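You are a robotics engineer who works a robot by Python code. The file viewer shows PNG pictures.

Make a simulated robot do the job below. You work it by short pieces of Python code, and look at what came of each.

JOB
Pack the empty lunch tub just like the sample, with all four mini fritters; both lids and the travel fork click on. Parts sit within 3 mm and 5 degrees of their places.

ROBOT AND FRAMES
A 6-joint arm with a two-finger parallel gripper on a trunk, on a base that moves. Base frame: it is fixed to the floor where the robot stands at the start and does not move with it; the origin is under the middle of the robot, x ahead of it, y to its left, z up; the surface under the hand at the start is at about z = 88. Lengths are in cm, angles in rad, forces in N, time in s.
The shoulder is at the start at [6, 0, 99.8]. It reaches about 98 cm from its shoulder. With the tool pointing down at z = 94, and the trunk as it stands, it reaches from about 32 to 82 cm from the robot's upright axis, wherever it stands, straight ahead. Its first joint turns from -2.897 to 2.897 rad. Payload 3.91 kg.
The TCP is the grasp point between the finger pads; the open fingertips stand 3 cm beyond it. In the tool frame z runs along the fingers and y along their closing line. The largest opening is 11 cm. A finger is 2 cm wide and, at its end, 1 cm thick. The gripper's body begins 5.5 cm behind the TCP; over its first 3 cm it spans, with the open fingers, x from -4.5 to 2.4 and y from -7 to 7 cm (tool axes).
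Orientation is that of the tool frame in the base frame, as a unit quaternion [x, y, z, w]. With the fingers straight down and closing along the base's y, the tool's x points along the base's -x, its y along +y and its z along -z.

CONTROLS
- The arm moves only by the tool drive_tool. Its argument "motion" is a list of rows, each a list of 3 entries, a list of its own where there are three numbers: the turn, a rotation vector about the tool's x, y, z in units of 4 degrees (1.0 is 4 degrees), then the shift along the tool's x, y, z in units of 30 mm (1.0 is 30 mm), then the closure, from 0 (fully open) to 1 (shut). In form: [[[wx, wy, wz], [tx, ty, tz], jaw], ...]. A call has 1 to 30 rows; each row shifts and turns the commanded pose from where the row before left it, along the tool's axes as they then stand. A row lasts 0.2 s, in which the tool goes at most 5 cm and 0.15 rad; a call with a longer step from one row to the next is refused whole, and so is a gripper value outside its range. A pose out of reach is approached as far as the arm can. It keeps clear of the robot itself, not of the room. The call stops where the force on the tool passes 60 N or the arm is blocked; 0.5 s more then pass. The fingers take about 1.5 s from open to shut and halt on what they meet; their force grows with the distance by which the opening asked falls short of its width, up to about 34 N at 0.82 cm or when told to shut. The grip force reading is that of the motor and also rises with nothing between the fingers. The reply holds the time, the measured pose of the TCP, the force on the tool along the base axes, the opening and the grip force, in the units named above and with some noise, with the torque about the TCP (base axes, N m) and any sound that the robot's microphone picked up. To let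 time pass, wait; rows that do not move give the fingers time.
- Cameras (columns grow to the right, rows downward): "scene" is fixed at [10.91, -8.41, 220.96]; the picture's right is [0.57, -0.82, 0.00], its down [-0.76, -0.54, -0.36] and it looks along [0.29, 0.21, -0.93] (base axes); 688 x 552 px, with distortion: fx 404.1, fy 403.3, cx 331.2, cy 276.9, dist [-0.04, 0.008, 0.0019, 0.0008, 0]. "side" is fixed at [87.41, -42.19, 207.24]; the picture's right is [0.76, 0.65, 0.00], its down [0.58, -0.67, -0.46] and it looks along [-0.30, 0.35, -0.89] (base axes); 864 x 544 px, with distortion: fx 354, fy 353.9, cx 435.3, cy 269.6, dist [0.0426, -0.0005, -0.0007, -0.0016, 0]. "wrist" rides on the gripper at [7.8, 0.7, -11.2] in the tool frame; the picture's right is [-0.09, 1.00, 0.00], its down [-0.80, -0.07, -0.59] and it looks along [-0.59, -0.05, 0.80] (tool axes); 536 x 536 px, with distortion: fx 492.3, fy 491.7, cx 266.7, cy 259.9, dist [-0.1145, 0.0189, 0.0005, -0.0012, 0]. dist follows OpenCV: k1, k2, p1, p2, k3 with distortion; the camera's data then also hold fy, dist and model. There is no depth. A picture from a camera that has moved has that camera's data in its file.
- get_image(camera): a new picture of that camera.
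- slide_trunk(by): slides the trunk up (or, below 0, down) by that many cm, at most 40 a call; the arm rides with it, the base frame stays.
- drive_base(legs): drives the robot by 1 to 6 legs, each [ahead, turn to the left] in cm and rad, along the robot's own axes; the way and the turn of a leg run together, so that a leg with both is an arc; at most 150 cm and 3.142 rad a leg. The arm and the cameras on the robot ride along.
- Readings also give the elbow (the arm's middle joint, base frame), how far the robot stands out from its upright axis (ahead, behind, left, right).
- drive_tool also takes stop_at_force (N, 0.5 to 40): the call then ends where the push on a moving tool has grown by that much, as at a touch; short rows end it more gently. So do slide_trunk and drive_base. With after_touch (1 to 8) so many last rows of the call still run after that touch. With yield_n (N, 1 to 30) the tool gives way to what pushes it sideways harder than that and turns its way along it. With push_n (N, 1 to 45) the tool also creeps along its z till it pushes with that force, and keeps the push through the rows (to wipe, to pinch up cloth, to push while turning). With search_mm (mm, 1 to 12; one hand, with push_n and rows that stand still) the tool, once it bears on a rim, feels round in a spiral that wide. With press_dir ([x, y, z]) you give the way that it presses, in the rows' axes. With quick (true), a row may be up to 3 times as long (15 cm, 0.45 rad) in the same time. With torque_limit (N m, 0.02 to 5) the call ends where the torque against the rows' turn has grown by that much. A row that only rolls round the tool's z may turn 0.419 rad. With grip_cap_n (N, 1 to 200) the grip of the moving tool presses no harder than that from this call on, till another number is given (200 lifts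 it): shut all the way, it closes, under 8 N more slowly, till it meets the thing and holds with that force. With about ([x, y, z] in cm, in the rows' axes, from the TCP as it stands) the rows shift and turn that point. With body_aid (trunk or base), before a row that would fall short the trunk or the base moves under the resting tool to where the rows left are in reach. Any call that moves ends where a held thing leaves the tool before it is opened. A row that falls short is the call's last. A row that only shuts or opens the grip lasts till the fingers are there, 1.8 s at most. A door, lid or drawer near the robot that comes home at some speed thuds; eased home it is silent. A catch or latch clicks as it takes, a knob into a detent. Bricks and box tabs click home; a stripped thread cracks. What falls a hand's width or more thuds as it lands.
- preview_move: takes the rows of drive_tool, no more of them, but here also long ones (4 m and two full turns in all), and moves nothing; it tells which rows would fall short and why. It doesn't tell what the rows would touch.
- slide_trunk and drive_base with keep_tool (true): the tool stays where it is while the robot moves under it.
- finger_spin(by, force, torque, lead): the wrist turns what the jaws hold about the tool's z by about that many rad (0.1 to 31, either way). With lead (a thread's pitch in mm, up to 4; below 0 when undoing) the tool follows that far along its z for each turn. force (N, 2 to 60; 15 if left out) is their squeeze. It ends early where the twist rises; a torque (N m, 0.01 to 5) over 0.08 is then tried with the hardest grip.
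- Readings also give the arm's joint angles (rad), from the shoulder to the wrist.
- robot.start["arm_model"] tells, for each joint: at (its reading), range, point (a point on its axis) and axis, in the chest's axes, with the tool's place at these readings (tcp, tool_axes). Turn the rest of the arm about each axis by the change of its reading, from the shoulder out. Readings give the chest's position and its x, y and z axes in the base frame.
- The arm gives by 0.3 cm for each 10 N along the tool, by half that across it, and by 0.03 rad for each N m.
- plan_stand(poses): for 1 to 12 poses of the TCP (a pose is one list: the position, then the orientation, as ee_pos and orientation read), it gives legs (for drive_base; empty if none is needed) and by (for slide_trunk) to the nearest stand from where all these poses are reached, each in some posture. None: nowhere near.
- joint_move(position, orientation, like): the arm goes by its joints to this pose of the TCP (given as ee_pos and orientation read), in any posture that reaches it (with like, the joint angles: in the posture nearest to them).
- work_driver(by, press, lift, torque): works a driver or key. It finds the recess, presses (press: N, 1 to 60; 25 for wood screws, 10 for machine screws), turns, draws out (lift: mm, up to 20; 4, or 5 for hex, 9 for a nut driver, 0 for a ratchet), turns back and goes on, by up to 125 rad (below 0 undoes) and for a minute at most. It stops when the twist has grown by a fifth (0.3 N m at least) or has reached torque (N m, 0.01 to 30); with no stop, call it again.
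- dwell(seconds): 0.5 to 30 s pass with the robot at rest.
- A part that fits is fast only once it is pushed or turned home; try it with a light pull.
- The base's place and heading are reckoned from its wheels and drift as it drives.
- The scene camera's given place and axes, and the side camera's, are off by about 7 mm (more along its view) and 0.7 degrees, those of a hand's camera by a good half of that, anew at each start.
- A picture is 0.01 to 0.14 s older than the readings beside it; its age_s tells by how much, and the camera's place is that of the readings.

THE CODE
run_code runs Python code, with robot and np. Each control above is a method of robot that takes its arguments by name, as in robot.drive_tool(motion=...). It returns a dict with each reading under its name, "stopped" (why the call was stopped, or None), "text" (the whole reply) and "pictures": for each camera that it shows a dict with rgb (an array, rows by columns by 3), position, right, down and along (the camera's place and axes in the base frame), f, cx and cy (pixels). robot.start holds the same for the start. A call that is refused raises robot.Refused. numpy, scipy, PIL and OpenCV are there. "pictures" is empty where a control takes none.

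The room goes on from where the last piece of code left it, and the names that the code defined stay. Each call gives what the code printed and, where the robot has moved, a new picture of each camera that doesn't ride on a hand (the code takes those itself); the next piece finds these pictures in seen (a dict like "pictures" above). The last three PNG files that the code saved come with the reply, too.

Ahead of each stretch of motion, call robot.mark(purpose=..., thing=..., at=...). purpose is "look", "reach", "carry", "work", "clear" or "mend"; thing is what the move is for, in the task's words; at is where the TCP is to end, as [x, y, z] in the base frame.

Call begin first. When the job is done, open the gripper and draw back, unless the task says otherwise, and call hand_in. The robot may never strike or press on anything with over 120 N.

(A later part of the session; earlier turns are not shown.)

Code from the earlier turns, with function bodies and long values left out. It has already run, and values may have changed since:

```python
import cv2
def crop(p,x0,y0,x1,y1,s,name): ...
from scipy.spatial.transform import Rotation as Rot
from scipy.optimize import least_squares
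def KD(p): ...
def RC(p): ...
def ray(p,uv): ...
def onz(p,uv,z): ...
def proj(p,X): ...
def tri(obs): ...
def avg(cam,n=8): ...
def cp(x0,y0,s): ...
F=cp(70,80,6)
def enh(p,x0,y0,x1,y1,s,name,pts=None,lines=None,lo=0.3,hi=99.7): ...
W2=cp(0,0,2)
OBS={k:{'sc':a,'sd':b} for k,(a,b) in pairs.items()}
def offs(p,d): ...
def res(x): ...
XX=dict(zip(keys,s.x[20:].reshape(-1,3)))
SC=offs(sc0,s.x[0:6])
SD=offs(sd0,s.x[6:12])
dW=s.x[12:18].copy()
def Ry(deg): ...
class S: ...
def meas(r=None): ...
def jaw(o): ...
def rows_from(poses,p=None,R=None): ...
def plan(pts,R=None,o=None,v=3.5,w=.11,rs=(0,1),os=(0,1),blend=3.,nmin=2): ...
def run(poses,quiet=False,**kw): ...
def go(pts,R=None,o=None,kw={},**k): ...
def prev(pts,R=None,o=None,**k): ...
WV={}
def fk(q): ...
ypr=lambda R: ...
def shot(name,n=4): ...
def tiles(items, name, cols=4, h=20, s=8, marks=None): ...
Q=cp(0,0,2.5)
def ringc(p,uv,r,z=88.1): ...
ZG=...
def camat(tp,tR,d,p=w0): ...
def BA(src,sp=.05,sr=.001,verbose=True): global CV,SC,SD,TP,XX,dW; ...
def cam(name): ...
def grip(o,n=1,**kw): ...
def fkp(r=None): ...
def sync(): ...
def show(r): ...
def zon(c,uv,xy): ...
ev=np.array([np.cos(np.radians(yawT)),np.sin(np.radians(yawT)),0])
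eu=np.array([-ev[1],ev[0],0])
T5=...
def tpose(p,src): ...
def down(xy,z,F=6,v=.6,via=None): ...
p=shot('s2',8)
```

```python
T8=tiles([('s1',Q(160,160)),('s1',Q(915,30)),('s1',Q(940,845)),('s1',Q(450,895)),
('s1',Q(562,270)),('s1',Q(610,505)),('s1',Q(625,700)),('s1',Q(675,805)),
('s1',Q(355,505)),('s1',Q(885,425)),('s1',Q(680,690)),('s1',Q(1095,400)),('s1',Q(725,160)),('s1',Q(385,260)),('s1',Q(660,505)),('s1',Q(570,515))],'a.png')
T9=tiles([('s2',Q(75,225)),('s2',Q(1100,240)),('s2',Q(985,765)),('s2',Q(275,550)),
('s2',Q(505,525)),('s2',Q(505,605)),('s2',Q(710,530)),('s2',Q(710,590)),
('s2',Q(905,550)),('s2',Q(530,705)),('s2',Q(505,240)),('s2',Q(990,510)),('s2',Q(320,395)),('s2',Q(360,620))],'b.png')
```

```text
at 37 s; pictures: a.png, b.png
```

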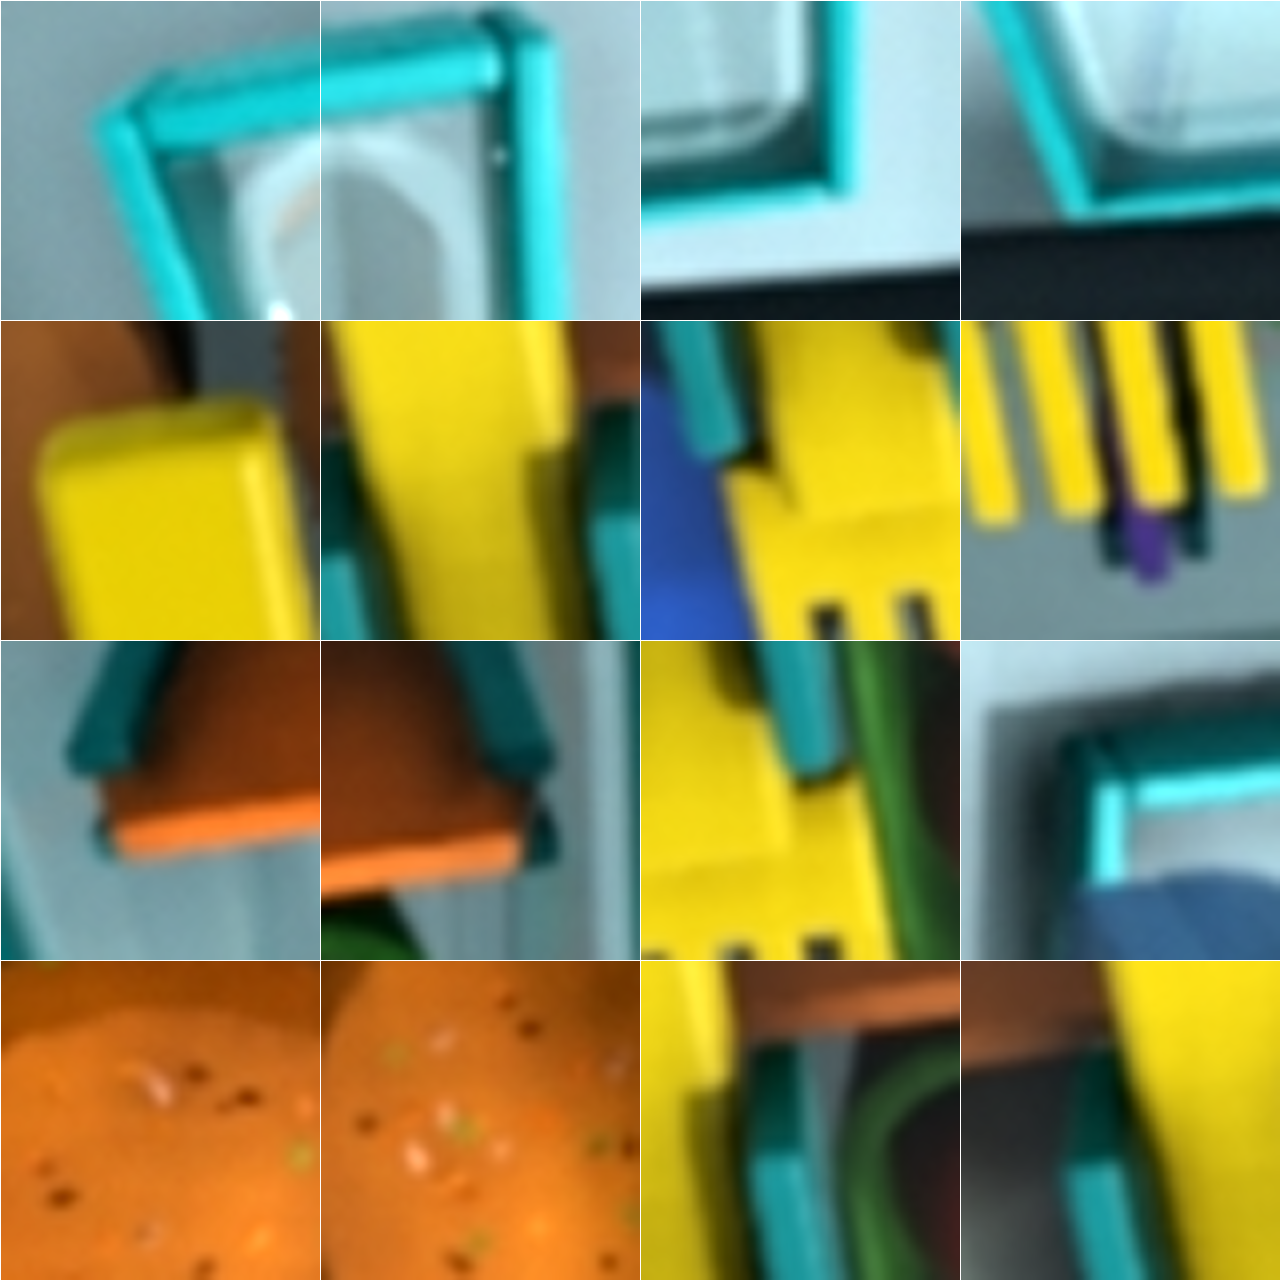

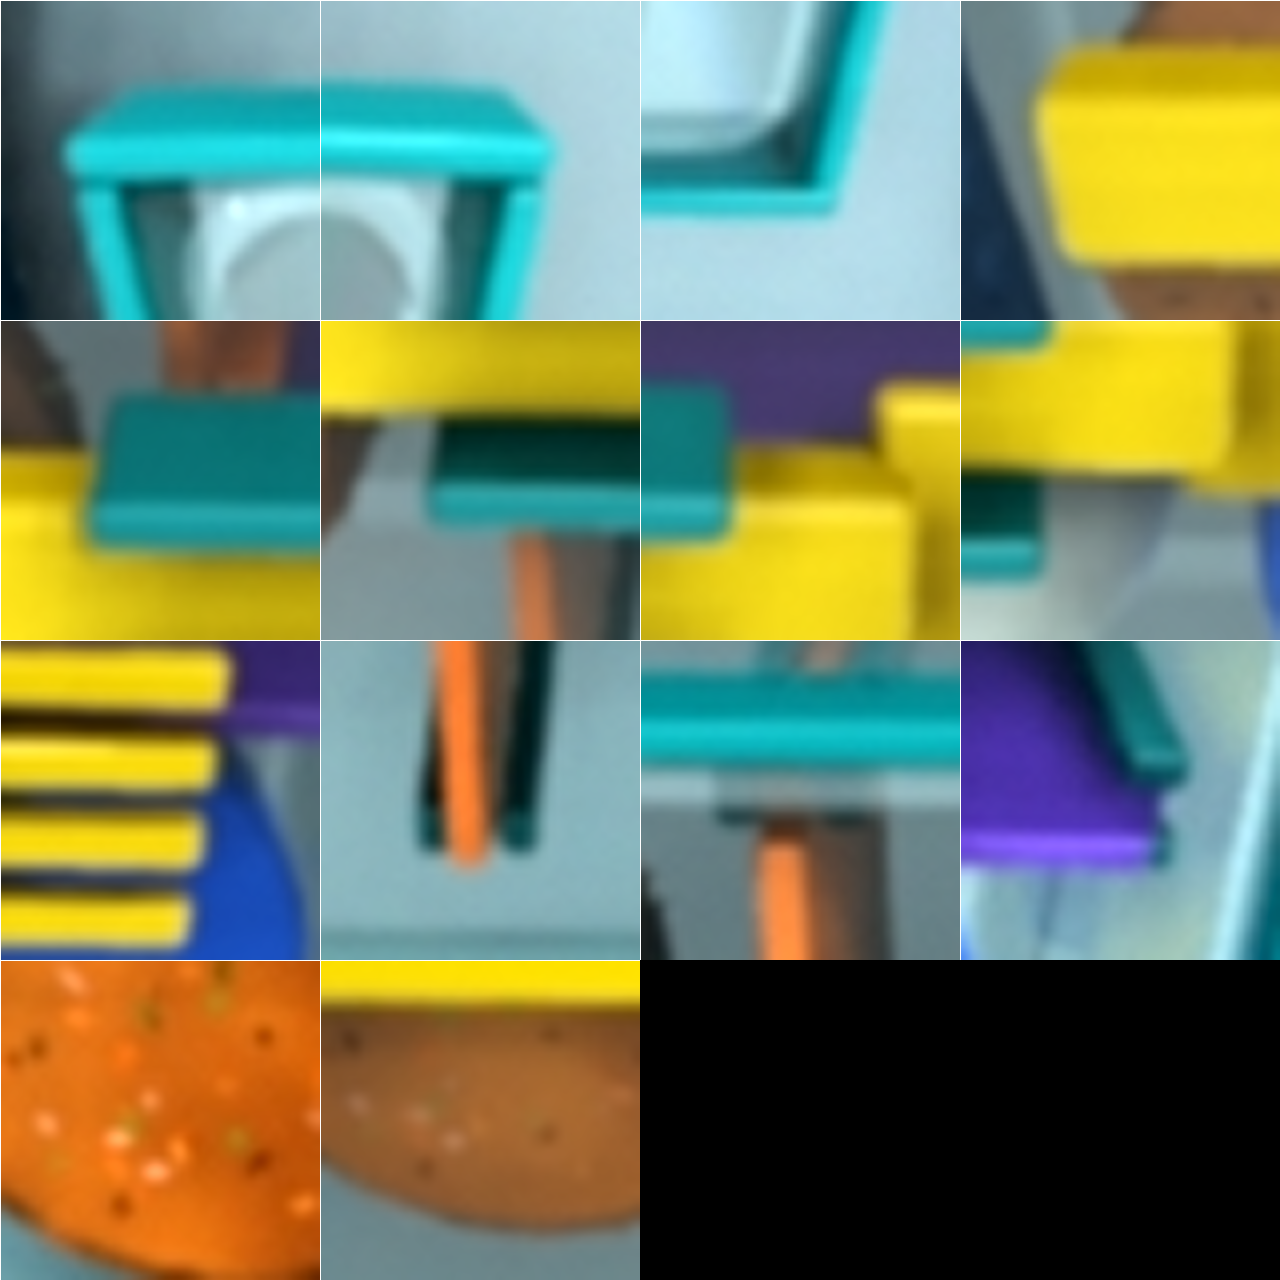

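```python
for k,a,b in [('S_fr',(556,38),(63,138)),('S_fl',(853,200),(556,138)),('S_bl',(1066,220),(836,214)),('fe_b',(38,474),(1068,264)),('fe_f',(258,447),(1035,100)),
 ('c_fr',(778,1155),(88,526)),('c_br',(1095,1163),(428,504)),('c_fl',(818,776),(731,519)),('c_bl',(720,460),(1042,560)),('t_b',(998,526),(191,921)),('t_f',(1245,497),(231,685)),
 ('so_b',(115,842),(468,866)),('so_f',(520,850),(781,842)),('sp_l',(1152,586),(1150,850)),('speck',(417,1160),(454,1141)),('speck2',(366,1123),(425,1168)),('c_frb',(800,1043),(110,396)),('fh_b',(805,520),(1230,470))]:
    OBS[k]={'s1':T8(*a),'s2':T9(*b)}
OBS['fe_b']['w8']=T5(686,503);OBS['fe_f']['w8']=T5(872,487)
OBS['L_br']={'s1':T8(1095,782),'w8':T5(102,497)}
OBS['s_fr']['s1']=T8(545,35);OBS['s_fl']['s1']=T8(842,180);OBS['s_bl']['s1']=T8(1085,190);OBS['s_br']['s1']=T8(120,110)
ZG+=[['S_fr','S_fl','S_bl'],['c_fr','c_br','c_fl','c_bl'],['so_b','so_f','sp_l']]
BA('fk',sp=.07,verbose=False)
So=(XX['S_fr']+XX['S_bl'])/2; d=XX['S_fl']-XX['S_fr']; ys=np.degrees(np.arctan2(d[1],d[0]))-90; d=XX['S_bl']-XX['S_fl']; print(So,ys,np.degrees(np.arctan2(d[1],d[0])))
RS=Rot.from_euler('z',ys,degrees=True).as_matrix(); So[2]=0
toS=lambda X:(np.array(X)-So)@RS
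frS=lambda X:np.array(X)@RS.T+So
for k in OBS:
    if 's1' in OBS[k]: print(k,toS(XX[k]),{c:(proj(CV[c],XX[k])-uv).round(1).tolist() for c,uv in OBS[k].items()})
def ortho(c,z,fr,xr,yr,s=50,gain=None):
    # picture: columns = second coordinate, rows = first coordinate
    a,b=np.meshgrid(np.arange(xr[0],xr[1],1/s),np.arange(yr[0],yr[1],1/s),indexing='ij')
    uv=proj(c,fr(np.stack([a,b,0*a+z],-1))).astype(np.float32)
    im=cv2.remap(c['rgbf'].astype(np.float32),uv[...,0],uv[...,1],cv2.INTER_CUBIC)
    return np.ascontiguousarray(np.clip(im*(gain or 250/np.percentile(im,99.7)),0,255).astype(np.uint8))
enh(WV['s1'],115,15,375,335,4,'a.png'); enh(WV['s2'],75,70,415,290,4,'b.png')
```

```text
fk cost 70.69880528510473 dW [-0.006  0.005  0.004  0.124 -0.483  0.162] [0.934 2.991] mount [  8.22    0.869 -10.783]
[[ 0.01   0.017 -0.032  0.009  0.018  0.02 ]
 [ 0.02  -0.001  0.038 -0.003  0.037  0.007]
 [ 0.     0.001 -0.029 -0.092  0.008  0.04 ]
 [ 0.025 -0.01   0.039 -0.043  0.012  0.036]
 [-0.013 -0.006 -0.024 -0.069 -0.029 -0.001]
 [-0.006  0.007 -0.    -0.074  0.003  0.001]
 [ 0.002 -0.002  0.001  0.029  0.038  0.008]
 [ 0.003 -0.004  0.012  0.072  0.053 -0.002]
 [-0.    -0.011  0.002  0.025 -0.064  0.043]
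 [-0.    -0.002  0.001 -0.004 -0.038 -0.033]
 [ 0.001 -0.007 -0.019  0.142 -0.008 -0.056]
 [-0.003 -0.014  0.02   0.088 -0.071 -0.018]
 [ 0.013 -0.002 -0.008 -0.033  0.013 -0.047]]
[66.956 35.225 94.687] 13.535901526116177 13.607494358475055
s_bl [ 7.195 10.558 94.393] {'sc': [0.0, -0.2], 'sd': [-0.2, 0.4], 's1': [0.1, 0.1]}
s_fl [-7.29  10.657 94.401] {'sc': [-0.2, -0.4], 'sd': [-0.1, -0.4], 's1': [-0.0, -0.2]}
s_fr [ -7.342 -10.598  94.393] {'sc': [0.0, -0.1], 'sd': [-0.2, -0.3], 's1': [-0.0, -0.0]}
s_br [  7.296 -10.587  94.398] {'sc': [0.0, 0.3], 'sd': [-0.0, 0.1], 's1': [-0.0, 0.1]}
S_fr [ -7.34  -10.634  94.707] {'s1': [-0.1, -0.1], 's2': [0.1, -0.1]}
S_fl [-7.34  10.616 94.689] {'s1': [0.1, -0.2], 's2': [0.1, 0.1]}
S_bl [ 7.34  10.634 94.667] {'s1': [0.2, 0.2], 's2': [-0.2, 0.2]}
fe_b [ 0.664 -7.412 95.591] {'s1': [0.1, 0.1], 's2': [-0.0, -0.1], 'w8': [-0.2, -0.1]}
fe_f [-0.629 -7.407 95.557] {'s1': [0.1, -0.9], 's2': [0.3, 0.4], 'w8': [0.2, 0.2]}
c_fr [-0.968 -2.181 96.307] {'s1': [-0.0, 0.1], 's2': [-0.1, -0.0]}
c_br [ 0.913 -2.172 96.305] {'s1': [-0.0, 0.2], 's2': [-0.2, -0.1]}
c_fl [-1.001  2.159 96.329] {'s1': [-0.3, 0.1], 's2': [-0.0, -0.4]}
c_bl [ 0.917  2.167 96.318] {'s1': [0.1, -0.3], 's2': [0.1, 0.2]}
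t_b [ 0.979  7.478 94.994] {'s1': [0.1, -0.1], 's2': [0.1, 0.1]}
t_f [-1.025  7.465 95.024] {'s1': [-0.1, 0.2], 's2': [-0.1, -0.2]}
so_b [ 6.277 -1.8   93.809] {'s1': [0.0, -0.1], 's2': [0.1, 0.0]}
so_f [-6.296 -1.806 93.811] {'s1': [-0.3, 0.2], 's2': [-0.1, -0.3]}
sp_l [-0.018  9.564 93.8  ] {'s1': [0.2, -0.1], 's2': [0.0, 0.2]}
speck [ 4.71  -6.602 91.664] {'s1': [0.1, -0.2], 's2': [0.1, 0.2]}
speck2 [ 4.999 -6.901 91.637] {'s1': [0.0, -0.0], 's2': [0.0, 0.0]}
c_frb [-1.118 -2.179 94.861] {'s1': [0.1, -0.1], 's2': [0.1, 0.1]}
fh_b [ 0.579  3.461 95.581] {'s1': [-0.4, 0.6], 's2': [-0.3, -0.8]}
L_br [-11.979   0.154  88.946] {'s1': [0.0, 0.0], 'w8': [-0.0, -0.0]}
at 37 s; pictures: a.png, b.png
```

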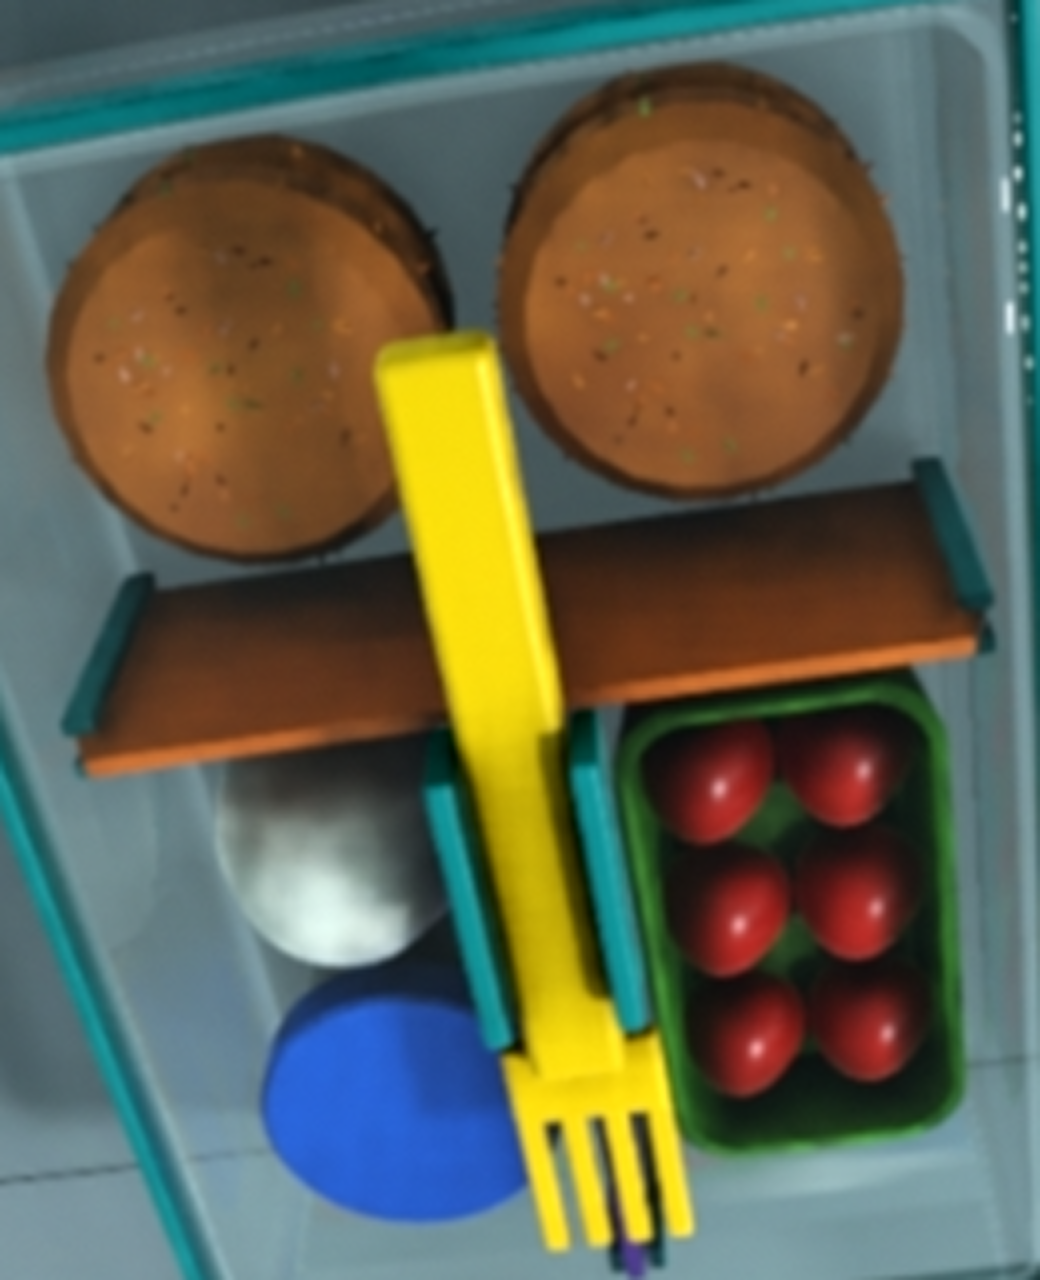

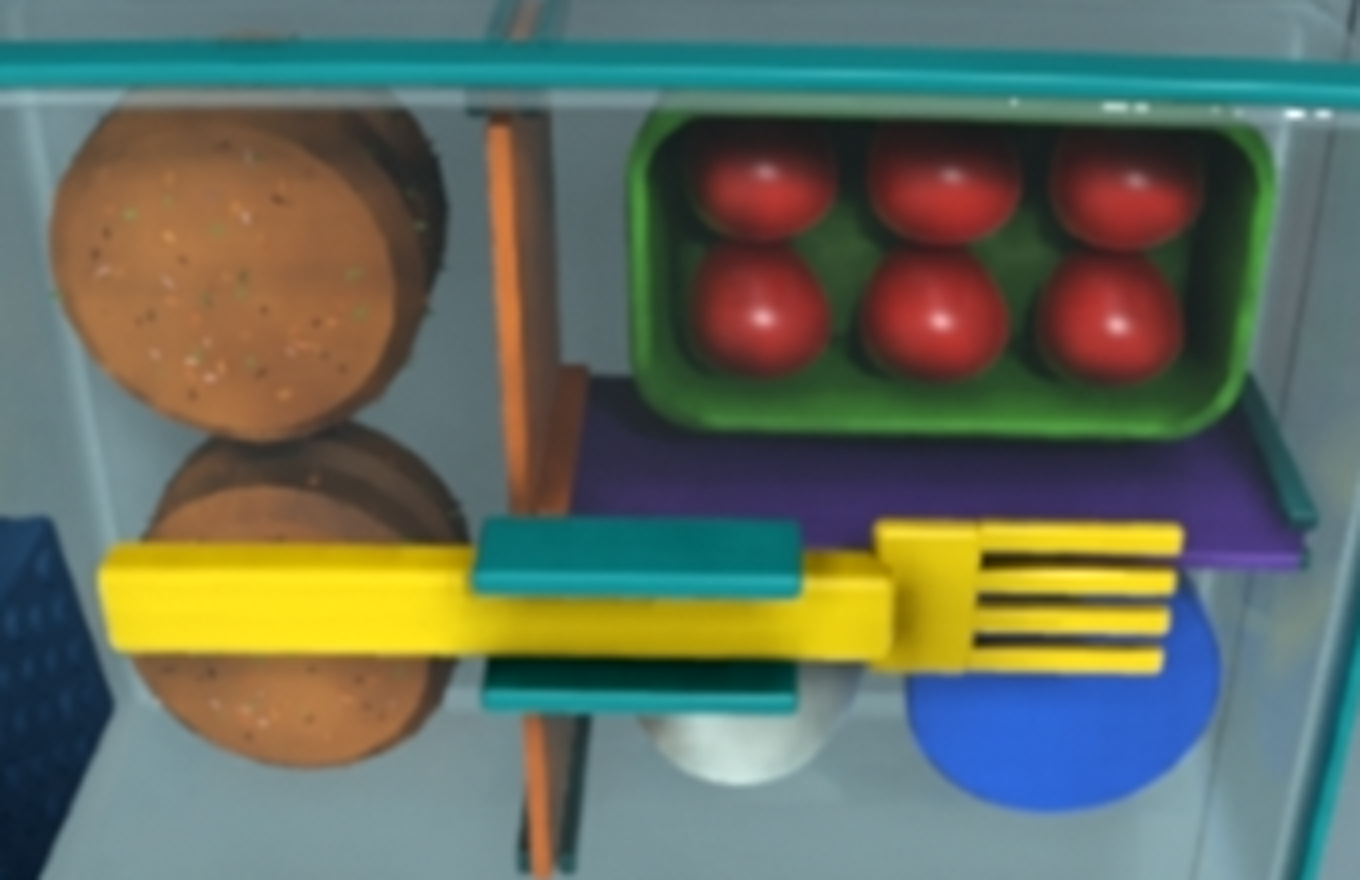

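```python
Sa=cp(115,15,4);Sb=cp(75,70,4)
def fitcirc(obs,z0,to=lambda X:X,fixz=False,r0=None):
    def res(x):
        z=z0 if fixz else x[2]
        return np.concatenate([np.hypot(*(to(onz(c,np.array(uv),z))[:,:2]-x[:2]).T)-x[3] for c,uv in obs]+[[(x[2]-z0)*1e-3,0 if r0 is None else (x[3]-r0)*30]])
    X=to(onz(obs[0][0],np.array(obs[0][1]),z0)); s=least_squares(res,[*X[:,:2].mean(0),z0,2]); return s.x,np.std(s.fun).round(3)
M=lambda f,L:[f(*q) for q in L]
print('frit front',fitcirc([(CV['s1'],M(Sa,[(524,310),(560,205),(640,150),(720,137),(820,180),(872,260),(876,330),(835,425),(760,478),(690,487),(600,455),(545,385)])),(CV['s2'],M(Sb,[(395,280),(370,200),(300,140),(210,120),(130,140),(75,200),(66,260),(100,360),(170,420),(250,441),(330,415),(380,350)]))],91.6,toS))
print('frit back',fitcirc([(CV['s1'],M(Sa,[(66,365),(100,270),(170,222),(240,208),(340,245),(395,310),(90,450),(160,520),(260,549),(350,520)])),(CV['s2'],M(Sb,[(200,497),(270,486),(350,505),(135,660),(200,740),(300,768),(390,735),(430,670)]))],91.6,toS))
print('frit outer',fitcirc([(CV['s1'],M(Sa,[(498,300),(903,290),(700,497),(560,440),(850,425)])),(CV['s2'],M(Sb,[(52,235),(430,250)]))],91,toS))
print('blue',fitcirc([(CV['s1'],M(Sa,[(263,1100),(285,1045),(340,1005),(420,993),(290,1165),(350,1207),(420,1220),(490,1208)])),(CV['s2'],M(Sb,[(910,690),(930,755),(985,797),(1055,812),(1130,795),(1195,745),(1221,670),(1205,605)]))],92,toS))
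for z in (91.2,91.5,91.8,92.1):
    a=toS(onz(CV['s2'],np.array(M(Sb,[(628,200),(632,330),(1274,200),(1258,330),(760,434),(1130,440)])),z)); b=toS(onz(CV['s1'],np.array(M(Sa,[(625,800),(672,1080),(950,780),(964,1050),(760,1153),(890,1135),(720,703),(870,683)])),z))
    print(z,'u lo',a[:2,1],b[6:,1],'u hi',a[2:4,1],b[4:6,1],'v hi',a[4:,0],b[:2,0],'v lo',b[2:4,0])
# our tub frame
To=(XX['fr_fl']+XX['fr_fr']+XX['fr_bl']+XX['fr_br'])/4; print('frame centre',To)
rF=(XX['ribF1']+XX['ribF2'])/2;rB=(XX['ribB1']+XX['ribB2'])/2;rE=(XX['ribE1']+XX['ribE2'])/2
To=(rF+rB)/2-1.8*eu; To[2]=0; RT=Rot.from_euler('z',193.55,degrees=True).as_matrix(); print(To)
toT=lambda X:(np.array(X)-To)@RT
for k in ['ribF1','ribF2','ribB1','ribB2','ribE1','ribE2','ring','oi_f','oi_b','fr_fl','fr_fr','fr_bl','fr_br']: print(k,toT(XX[k]))
```

```text
frit front (array([-3.168, -6.114, 91.67 ,  2.422]), np.float64(0.056))
frit back (array([ 3.088, -6.106, 91.439,  2.549]), np.float64(0.146))
frit outer (array([-3.197, -6.082, 90.914,  2.803]), np.float64(0.02))
blue (array([ 3.467,  6.714, 92.009,  2.583]), np.float64(0.034))
91.2 u lo [-0.32  -0.296] [0.006 0.004] u hi [9.011 9.099] [9.303 9.245] v hi [-0.578 -0.604] [-1.026 -1.013] v lo [-6.165 -6.153]
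91.5 u lo [-0.302 -0.278] [-0.16  -0.162] u hi [8.925 9.013] [9.033 8.975] v hi [-0.733 -0.758] [-1.048 -1.035] v lo [-6.13  -6.117]
91.8 u lo [-0.284 -0.261] [-0.326 -0.327] u hi [8.84  8.927] [8.763 8.705] v hi [-0.887 -0.913] [-1.069 -1.057] v lo [-6.094 -6.081]
92.1 u lo [-0.267 -0.244] [-0.491 -0.493] u hi [8.755 8.841] [8.492 8.436] v hi [-1.042 -1.067] [-1.091 -1.08 ] v lo [-6.058 -6.046]
frame centre [ 48.323 -11.687  89.04 ]
[ 48.299 -11.715   0.   ]
ribF1 [ 6.439 -1.435 93.155]
ribF2 [ 6.418 -2.137 93.121]
ribB1 [-6.431 -1.465 93.137]
ribB2 [-6.427 -2.163 93.137]
ribE1 [ 0.346  9.72  93.136]
ribE2 [-0.359  9.723 93.136]
ring [ 3.465  1.42  88.546]
oi_f [ 6.333 -1.783 93.753]
oi_b [-6.26  -1.75  93.763]
fr_fl [  8.442 -11.762  89.038]
fr_fr [ 8.378 11.709 89.034]
fr_bl [ -8.458 -11.719  89.034]
fr_br [-8.48  11.69  89.053]
at 37 s; pictures: none, as the robot has not moved
```

```python
cm=camat(np.zeros(3),np.eye(3),dW)
def boxl(x,y0,y1,z0,z1):
    L=[]
    for sx in(1,-1): L.append([[sx*x,y0,z0],[sx*x,y0,z1],[sx*x,y1,z1],[sx*x,y1,z0],[sx*x,y0,z0]])
    for y in(y0,y1):
        for z in(z0,z1): L.append([[x,y,z],[-x,y,z]])
    return [proj(cm,l) for l in L]
enh(WV['w4'],165,165,345,370,6,'a.png',lines=boxl(.95,.105,1.105,3,0)+boxl(.95,-.105,-1.105,3,0))
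enh(WV['w13'],60,160,460,380,3.4,'b.png')
print(WV['w13']['open'])
def onx(c,uv,x):
    d=ray(c,uv);o=c['position'];return o+d*(x-o[0])/d[0]
for q in [(497,598),(538,590),(487,650),(478,740),(448,876),(785,577),(750,572),(797,700),(830,870),(565,466),(543,520),(745,510)]: print(q,onx(cm,Q(*q),.95))
sh=lambda dy:camat(np.array([0,-dy,0.]),np.eye(3),dW)
print(tri([(sh(-.105),Q(497,598)),(sh(-2.26),Q(303,613))]),tri([(sh(.105),Q(785,577)),(sh(2.26),Q(987,562)),(sh(5.5),Q(1283,541))]))
```

```text
4.49
(497, 598) [ 0.95  -1.529  0.127]
(538, 590) [ 0.95  -1.091  0.219]
(487, 650) [ 0.95  -1.534 -0.806]
(478, 740) [ 0.95  -1.463 -2.203]
(448, 876) [ 0.95  -1.518 -3.89 ]
(785, 577) [0.95  1.559 0.102]
(750, 572) [0.95  1.196 0.25 ]
(797, 700) [ 0.95   1.498 -1.958]
(830, 870) [ 0.95   1.567 -4.096]
(565, 466) [ 0.95  -0.967  3.001]
(543, 520) [ 0.95  -1.148  1.7  ]
(745, 510) [0.95  1.219 1.558]
(array([ 0.933, -1.43 ,  0.157]), [[-0.0, -0.1], [0.0, 0.1]]) (array([0.921, 1.458, 0.143]), [[0.0, 0.1], [-0.1, 0.0], [0.0, -0.1]])
at 37 s; pictures: a.png, b.png
```

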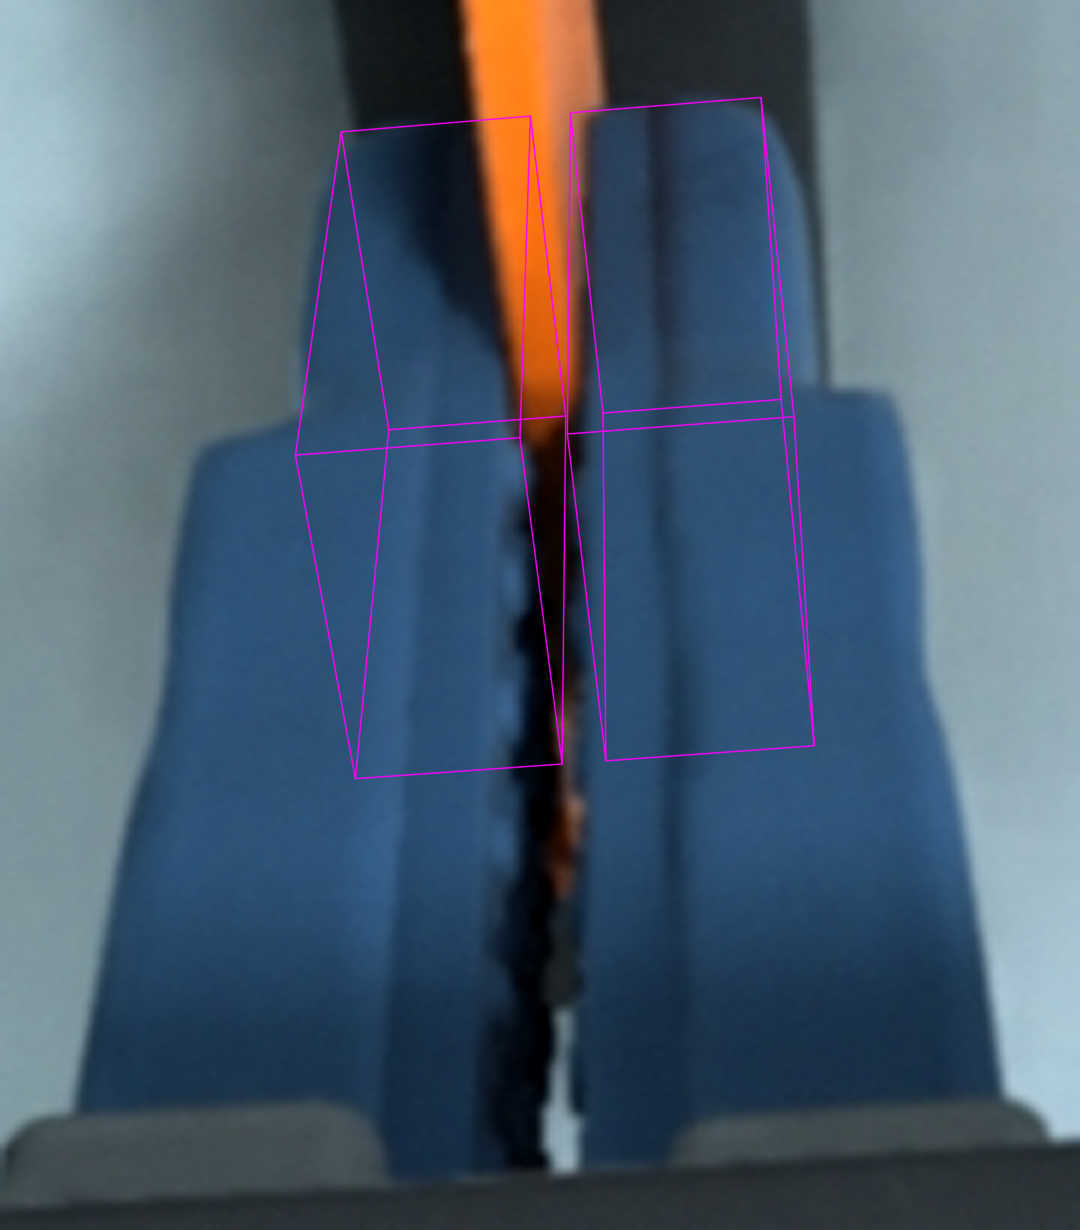

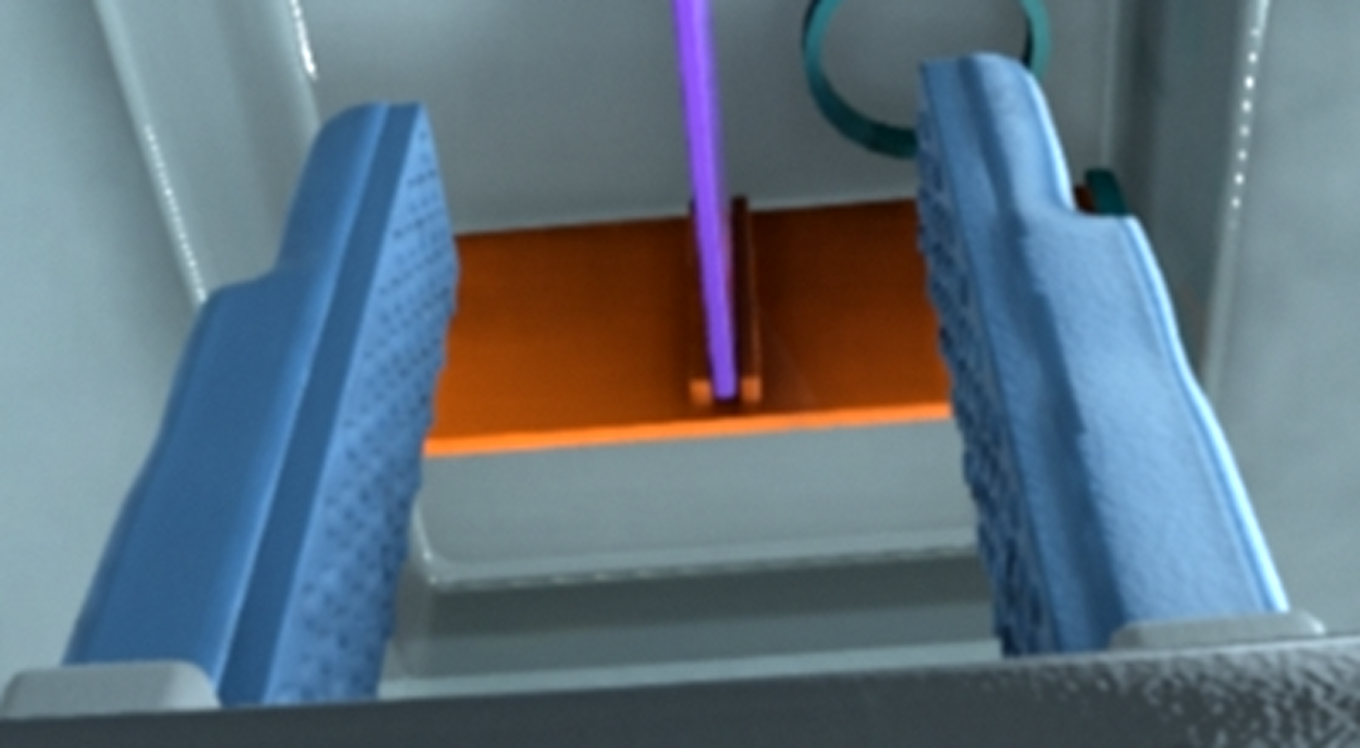

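```python
tv=lambda X:np.array([np.dot(X,ev),np.dot(X,eu),X[2]])
print('table',[tv(onz(SC,q,87.8)) for q in [(0,227),(255,329),(577,457),(606,278)]],[tv(onz(SD,q,87.8)) for q in [(271,443),(440,190),(529,50)]], tv(onz(CV['w0'],W2(620,103),87.8)))
print('leg',tv(onz(SC,(474,436),0)),tv(onz(SC,(123,291),0)),tv(onz(CV['w0'],W2(222,92),0)))
def fx(name,p=None):
    q=dict(SC if name=='scene' else SD); p=p or avg(name,6); q['rgb']=p['rgb']; q['rgbf']=p.get('rgbf',p['rgb'].astype(float)); return q
a,b=fx('scene'),fx('side')
enh(a,215,360,385,530,6,'a.png');enh(b,290,165,420,325,7,'b.png')
print('cup',tri([(SC,F(862,780)),(SD,(542,162))]),'lid',tri([(SC,F(558,868)),(SD,(529.5,134.5))]))
def pose(x,y,z,yaw): return [x,y,z]+Rot.from_matrix(Ry(yaw)).as_quat().tolist()
print(robot.plan_stand(poses=[pose(33.7,87,91,57),pose(33.7,87,100,57),pose(48.5,73.7,100,57),pose(48.5,73.7,94,57)])['text'])
print(robot.plan_stand(poses=[pose(95.6,-41,91.5,-27),pose(95.6,-41,97,-27),pose(45.3,-13.9,93,57),pose(45.6,41.3,92,103),pose(45.6,41.3,97,103),pose(46.5,-19,94,57)])['text'])
```

```text
table [array([ 28.609, 137.042,  87.8  ]), array([29.288, 27.157, 87.8  ]), array([ 29.331, -80.755,  87.8  ]), array([ 91.971, -80.534,  87.8  ])] [array([ 29.609, -80.627,  87.8  ]), array([30.083, 28.884, 87.8  ]), array([ 29.171, 137.518,  87.8  ])] [ 29.12  -29.983  87.8  ]
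leg [ 33.738 -76.046   0.   ] [ 34.496 134.742   0.   ] [ 33.893 -74.937  -0.   ]
cup (array([47.898, 73.753, 91.163]), [[0.1, 0.3], [0.2, -0.2]]) lid (array([32.985, 87.23 , 88.269]), [[0.1, 0.2], [0.2, -0.1]])
legs: [[0.0, 1.374], [38.24, 0.0], [0.0, -1.374]]
by: -10.0
legs: [[0.0, -0.38], [40.39, 0.0], [0.0, 0.904]]
by: -20.0
at 37 s; pictures: scene, side, a.png, b.png
```

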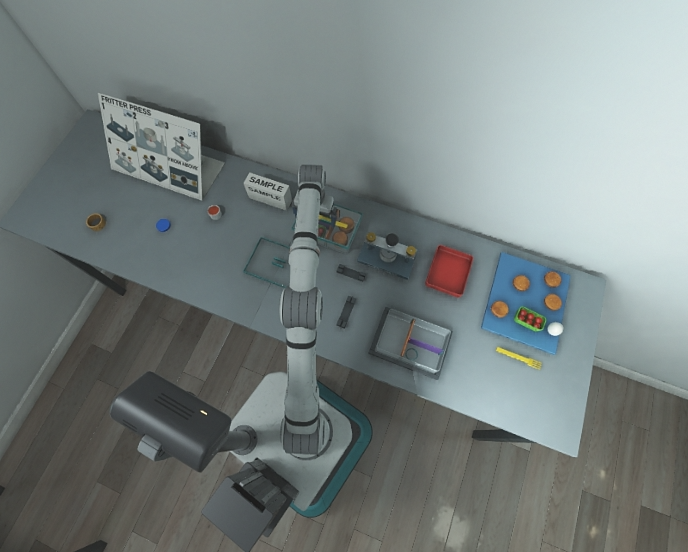

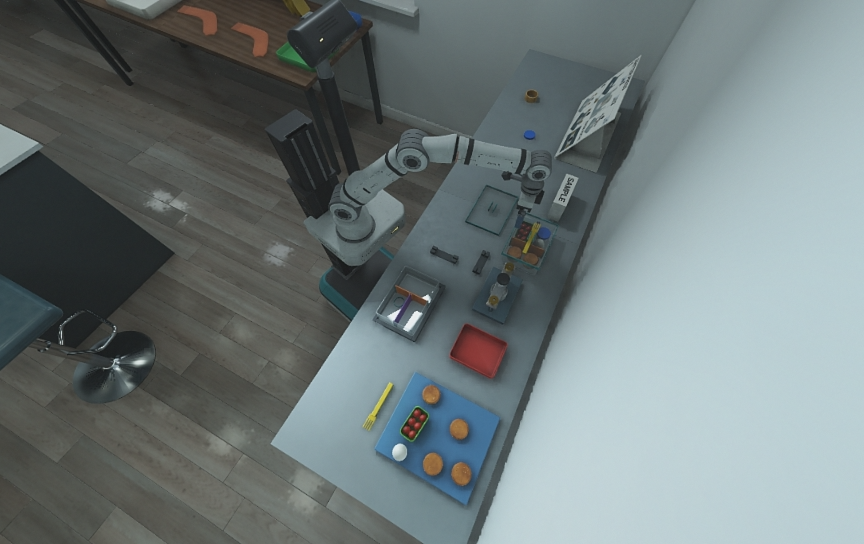

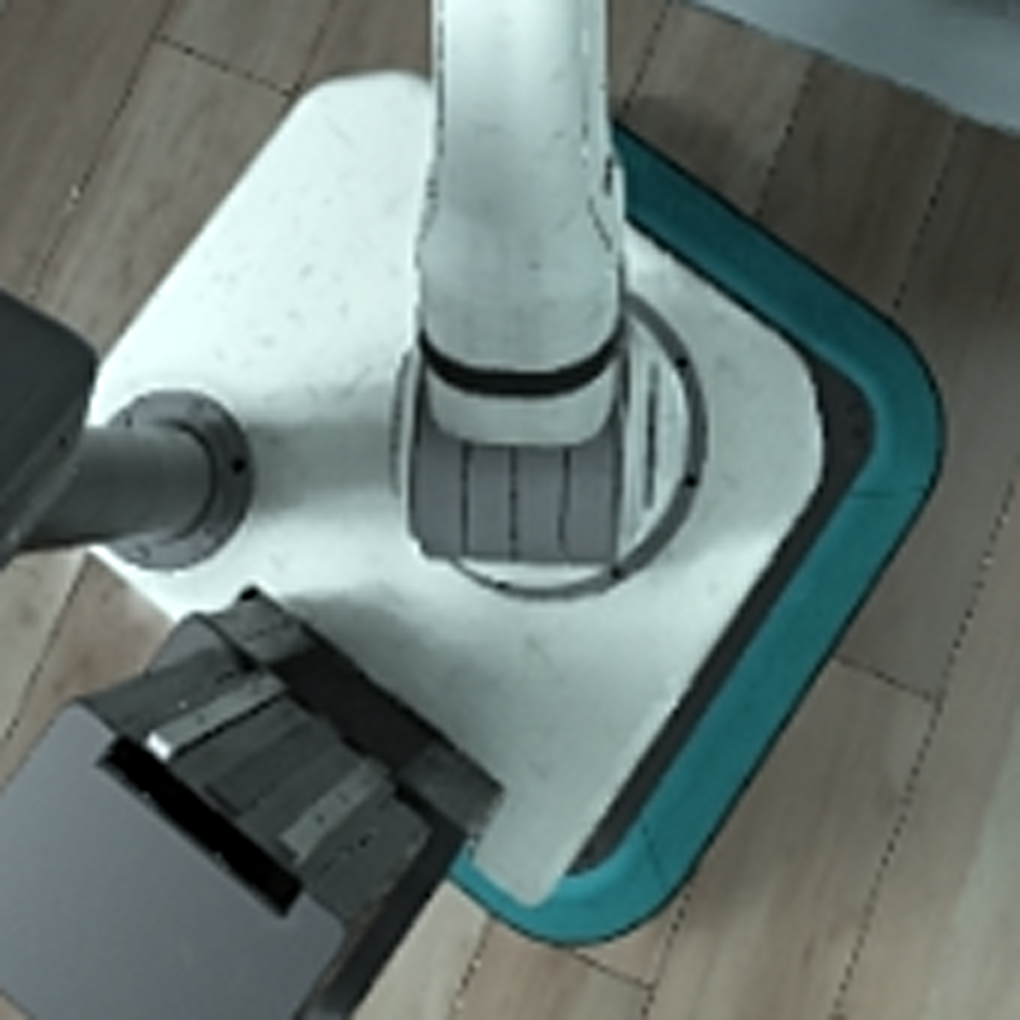

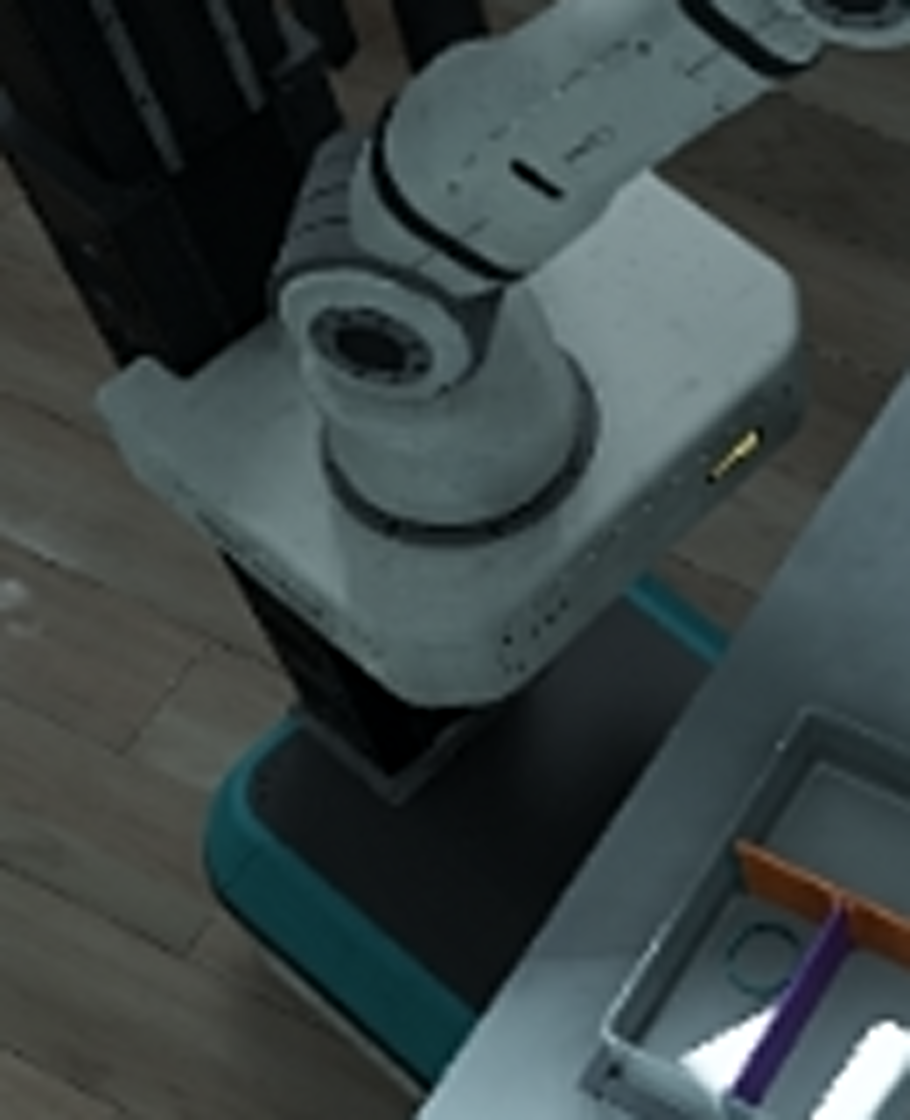

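```python
K1=cp(215,360,6)
print([onz(SC,K1(*q),84)[:2].round(1) for q in [(425,75),(320,80),(100,365),(640,228),(790,345),(825,440),(810,500),(540,900)]])
print('table edge lower',[tv(onz(CV['w0'],W2(610,91),z)) for z in (85,84,83)])
for rad,z in [(22,94.4),(24,94.4),(26,94.4),(25,91.5),(27,91.5),(74.5,92),(75.5,92),(76.5,92),(74.5,97),(75.5,97)]:
    print(rad,z,robot.preview_move(motion=rows_from([(np.array([6+rad*.9,rad*.436,z]),Ry(20),11)]))['text'][:330].replace('\n',' | '))
print('room',[onz(SD,q,z).round(0) for q,z in [((370,25),75),((312,85),75),((380,122),0),((155,345),0),((60,312),90),((40,148),88),((115,325),30)]])
```

```text
[array([16.9, 16.8]), array([13.3, 21.4]), array([-5.4, 21.6]), array([17.2,  2.3]), array([16.9, -7.8]), array([ 14.1, -12. ]), array([ 11.2, -13.1]), array([-12. , -12.7])]
table edge lower [array([ 29.249, -30.2  ,  85.   ]), array([ 29.489, -30.195,  84.   ]), array([ 29.728, -30.189,  83.   ])]
22 94.4 would fall short: row 1 (row 1: joint 3 at its end (1 is at the shoulder); short by 3.0 cm and 0.0 rad; the last pose is in reach with the trunk moved by -5.0 cm; with body_aid the robot looks for a place from which the rows are in reach)
24 94.4 would fall short: row 1 (row 1: joint 3 at its end (1 is at the shoulder); short by 1.2 cm and 0.0 rad; the last pose is in reach with the trunk moved by -5.0 cm; with body_aid the robot looks for a place from which the rows are in reach)
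26 94.4 every row is in reach
25 91.5 would fall short: row 1 (row 1: joint 3 at its end (1 is at the shoulder); short by 1.7 cm and 0.0 rad; the last pose is in reach with the trunk moved by -5.0 cm; with body_aid the robot looks for a place from which the rows are in reach)
27 91.5 every row is in reach
74.5 92 every row is in reach
75.5 92 every row is in reach
76.5 92 would fall short: row 1 (row 1: the arm is stretched; short by 0.6 cm and 0.0 rad; the last pose is in reach with the trunk moved by 5.0 cm; with body_aid the robot looks for a place from which the rows are in reach)
74.5 97 every row is in reach
75.5 97 every row is in reach
room [array([-105.,  115.,   75.]), array([-88.,  53.,  75.]), array([-110.,  114.,    0.]), array([ -74., -105.,    0.]), array([-38., -91.,  90.]), array([-123.,  -63.,   88.]), array([ -75., -103.,   30.])]
at 37 s; pictures: scene, side
```

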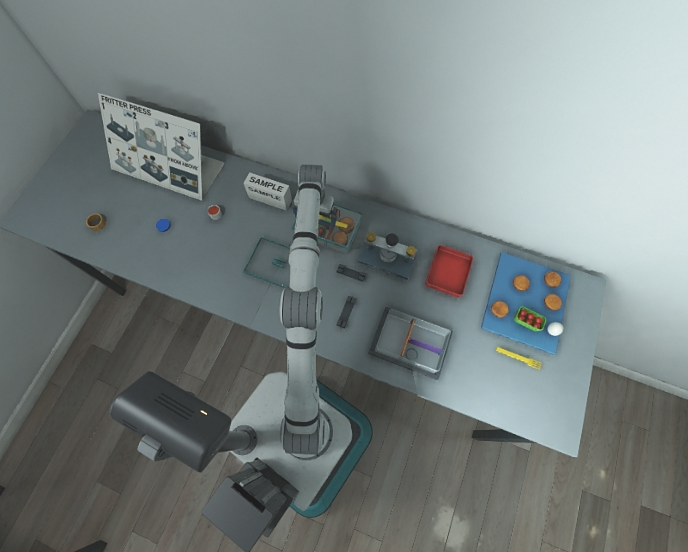

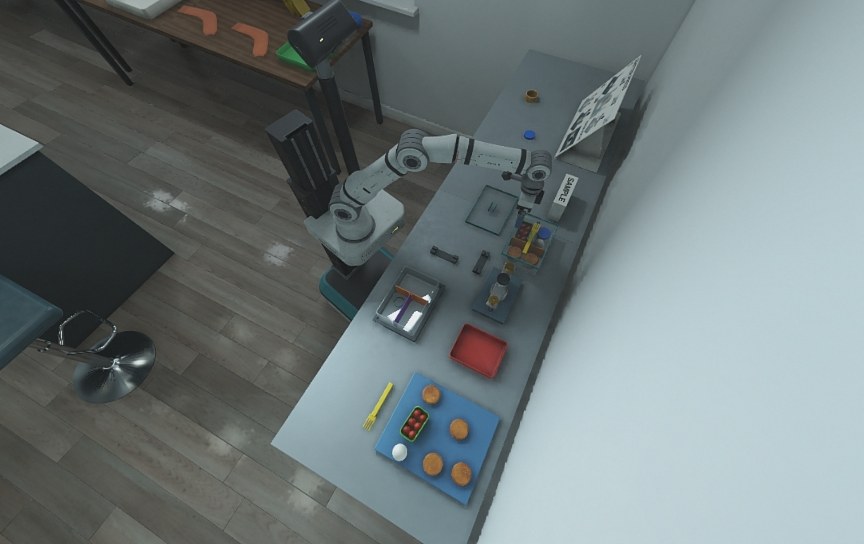

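```python
robot.mark(purpose='reach',thing='sauce cup lid',at=[33,87.2,91])
r=robot.drive_base(legs=[[0,1.536],[20,0]],keep_tool=True); S.last=r; show(r); print(r['text'])
```

```text
t 54.4 fk [ 59.67  36.77 107.66] ypr [21.69 -0.05  0.09] meas [59.71, 36.83, 107.71] F [-0.1, -0.3, 0.3] T [-0.02, 0.01, -0.02] open 11.01 gf 0.0 stop None | err [-0.83  1.77  0.16]
clock: 54.4
ee_pos: [59.71, 36.83, 107.71]
orientation: [-0.188, 0.982, 0.0, 0.0]
ft_force: [-0.1, -0.3, 0.3]
torque: [-0.02, 0.01, -0.02]
opening: 11.01
grasp_force: 0.0
joint angles: [1.351, 0.38, 0.0, 1.492, 0.002, 1.269, -0.18]
elbow: [23.56, 29.62, 135.58]
trunk travel left (down, up): [-42.3, 18.7]
robot x, y, heading: [5.99, 19.92, 1.546]
stands out: [26.0, 26.0, 26.3, 58.3]
chest position: [5.76, 19.93, 99.91]
chest axes: [[0.0207, 0.9998, -0.0001], [-0.9998, 0.0207, 0.0001], [0.0001, 0.0001, 1.0]]
at 54 s; pictures: scene, side
```

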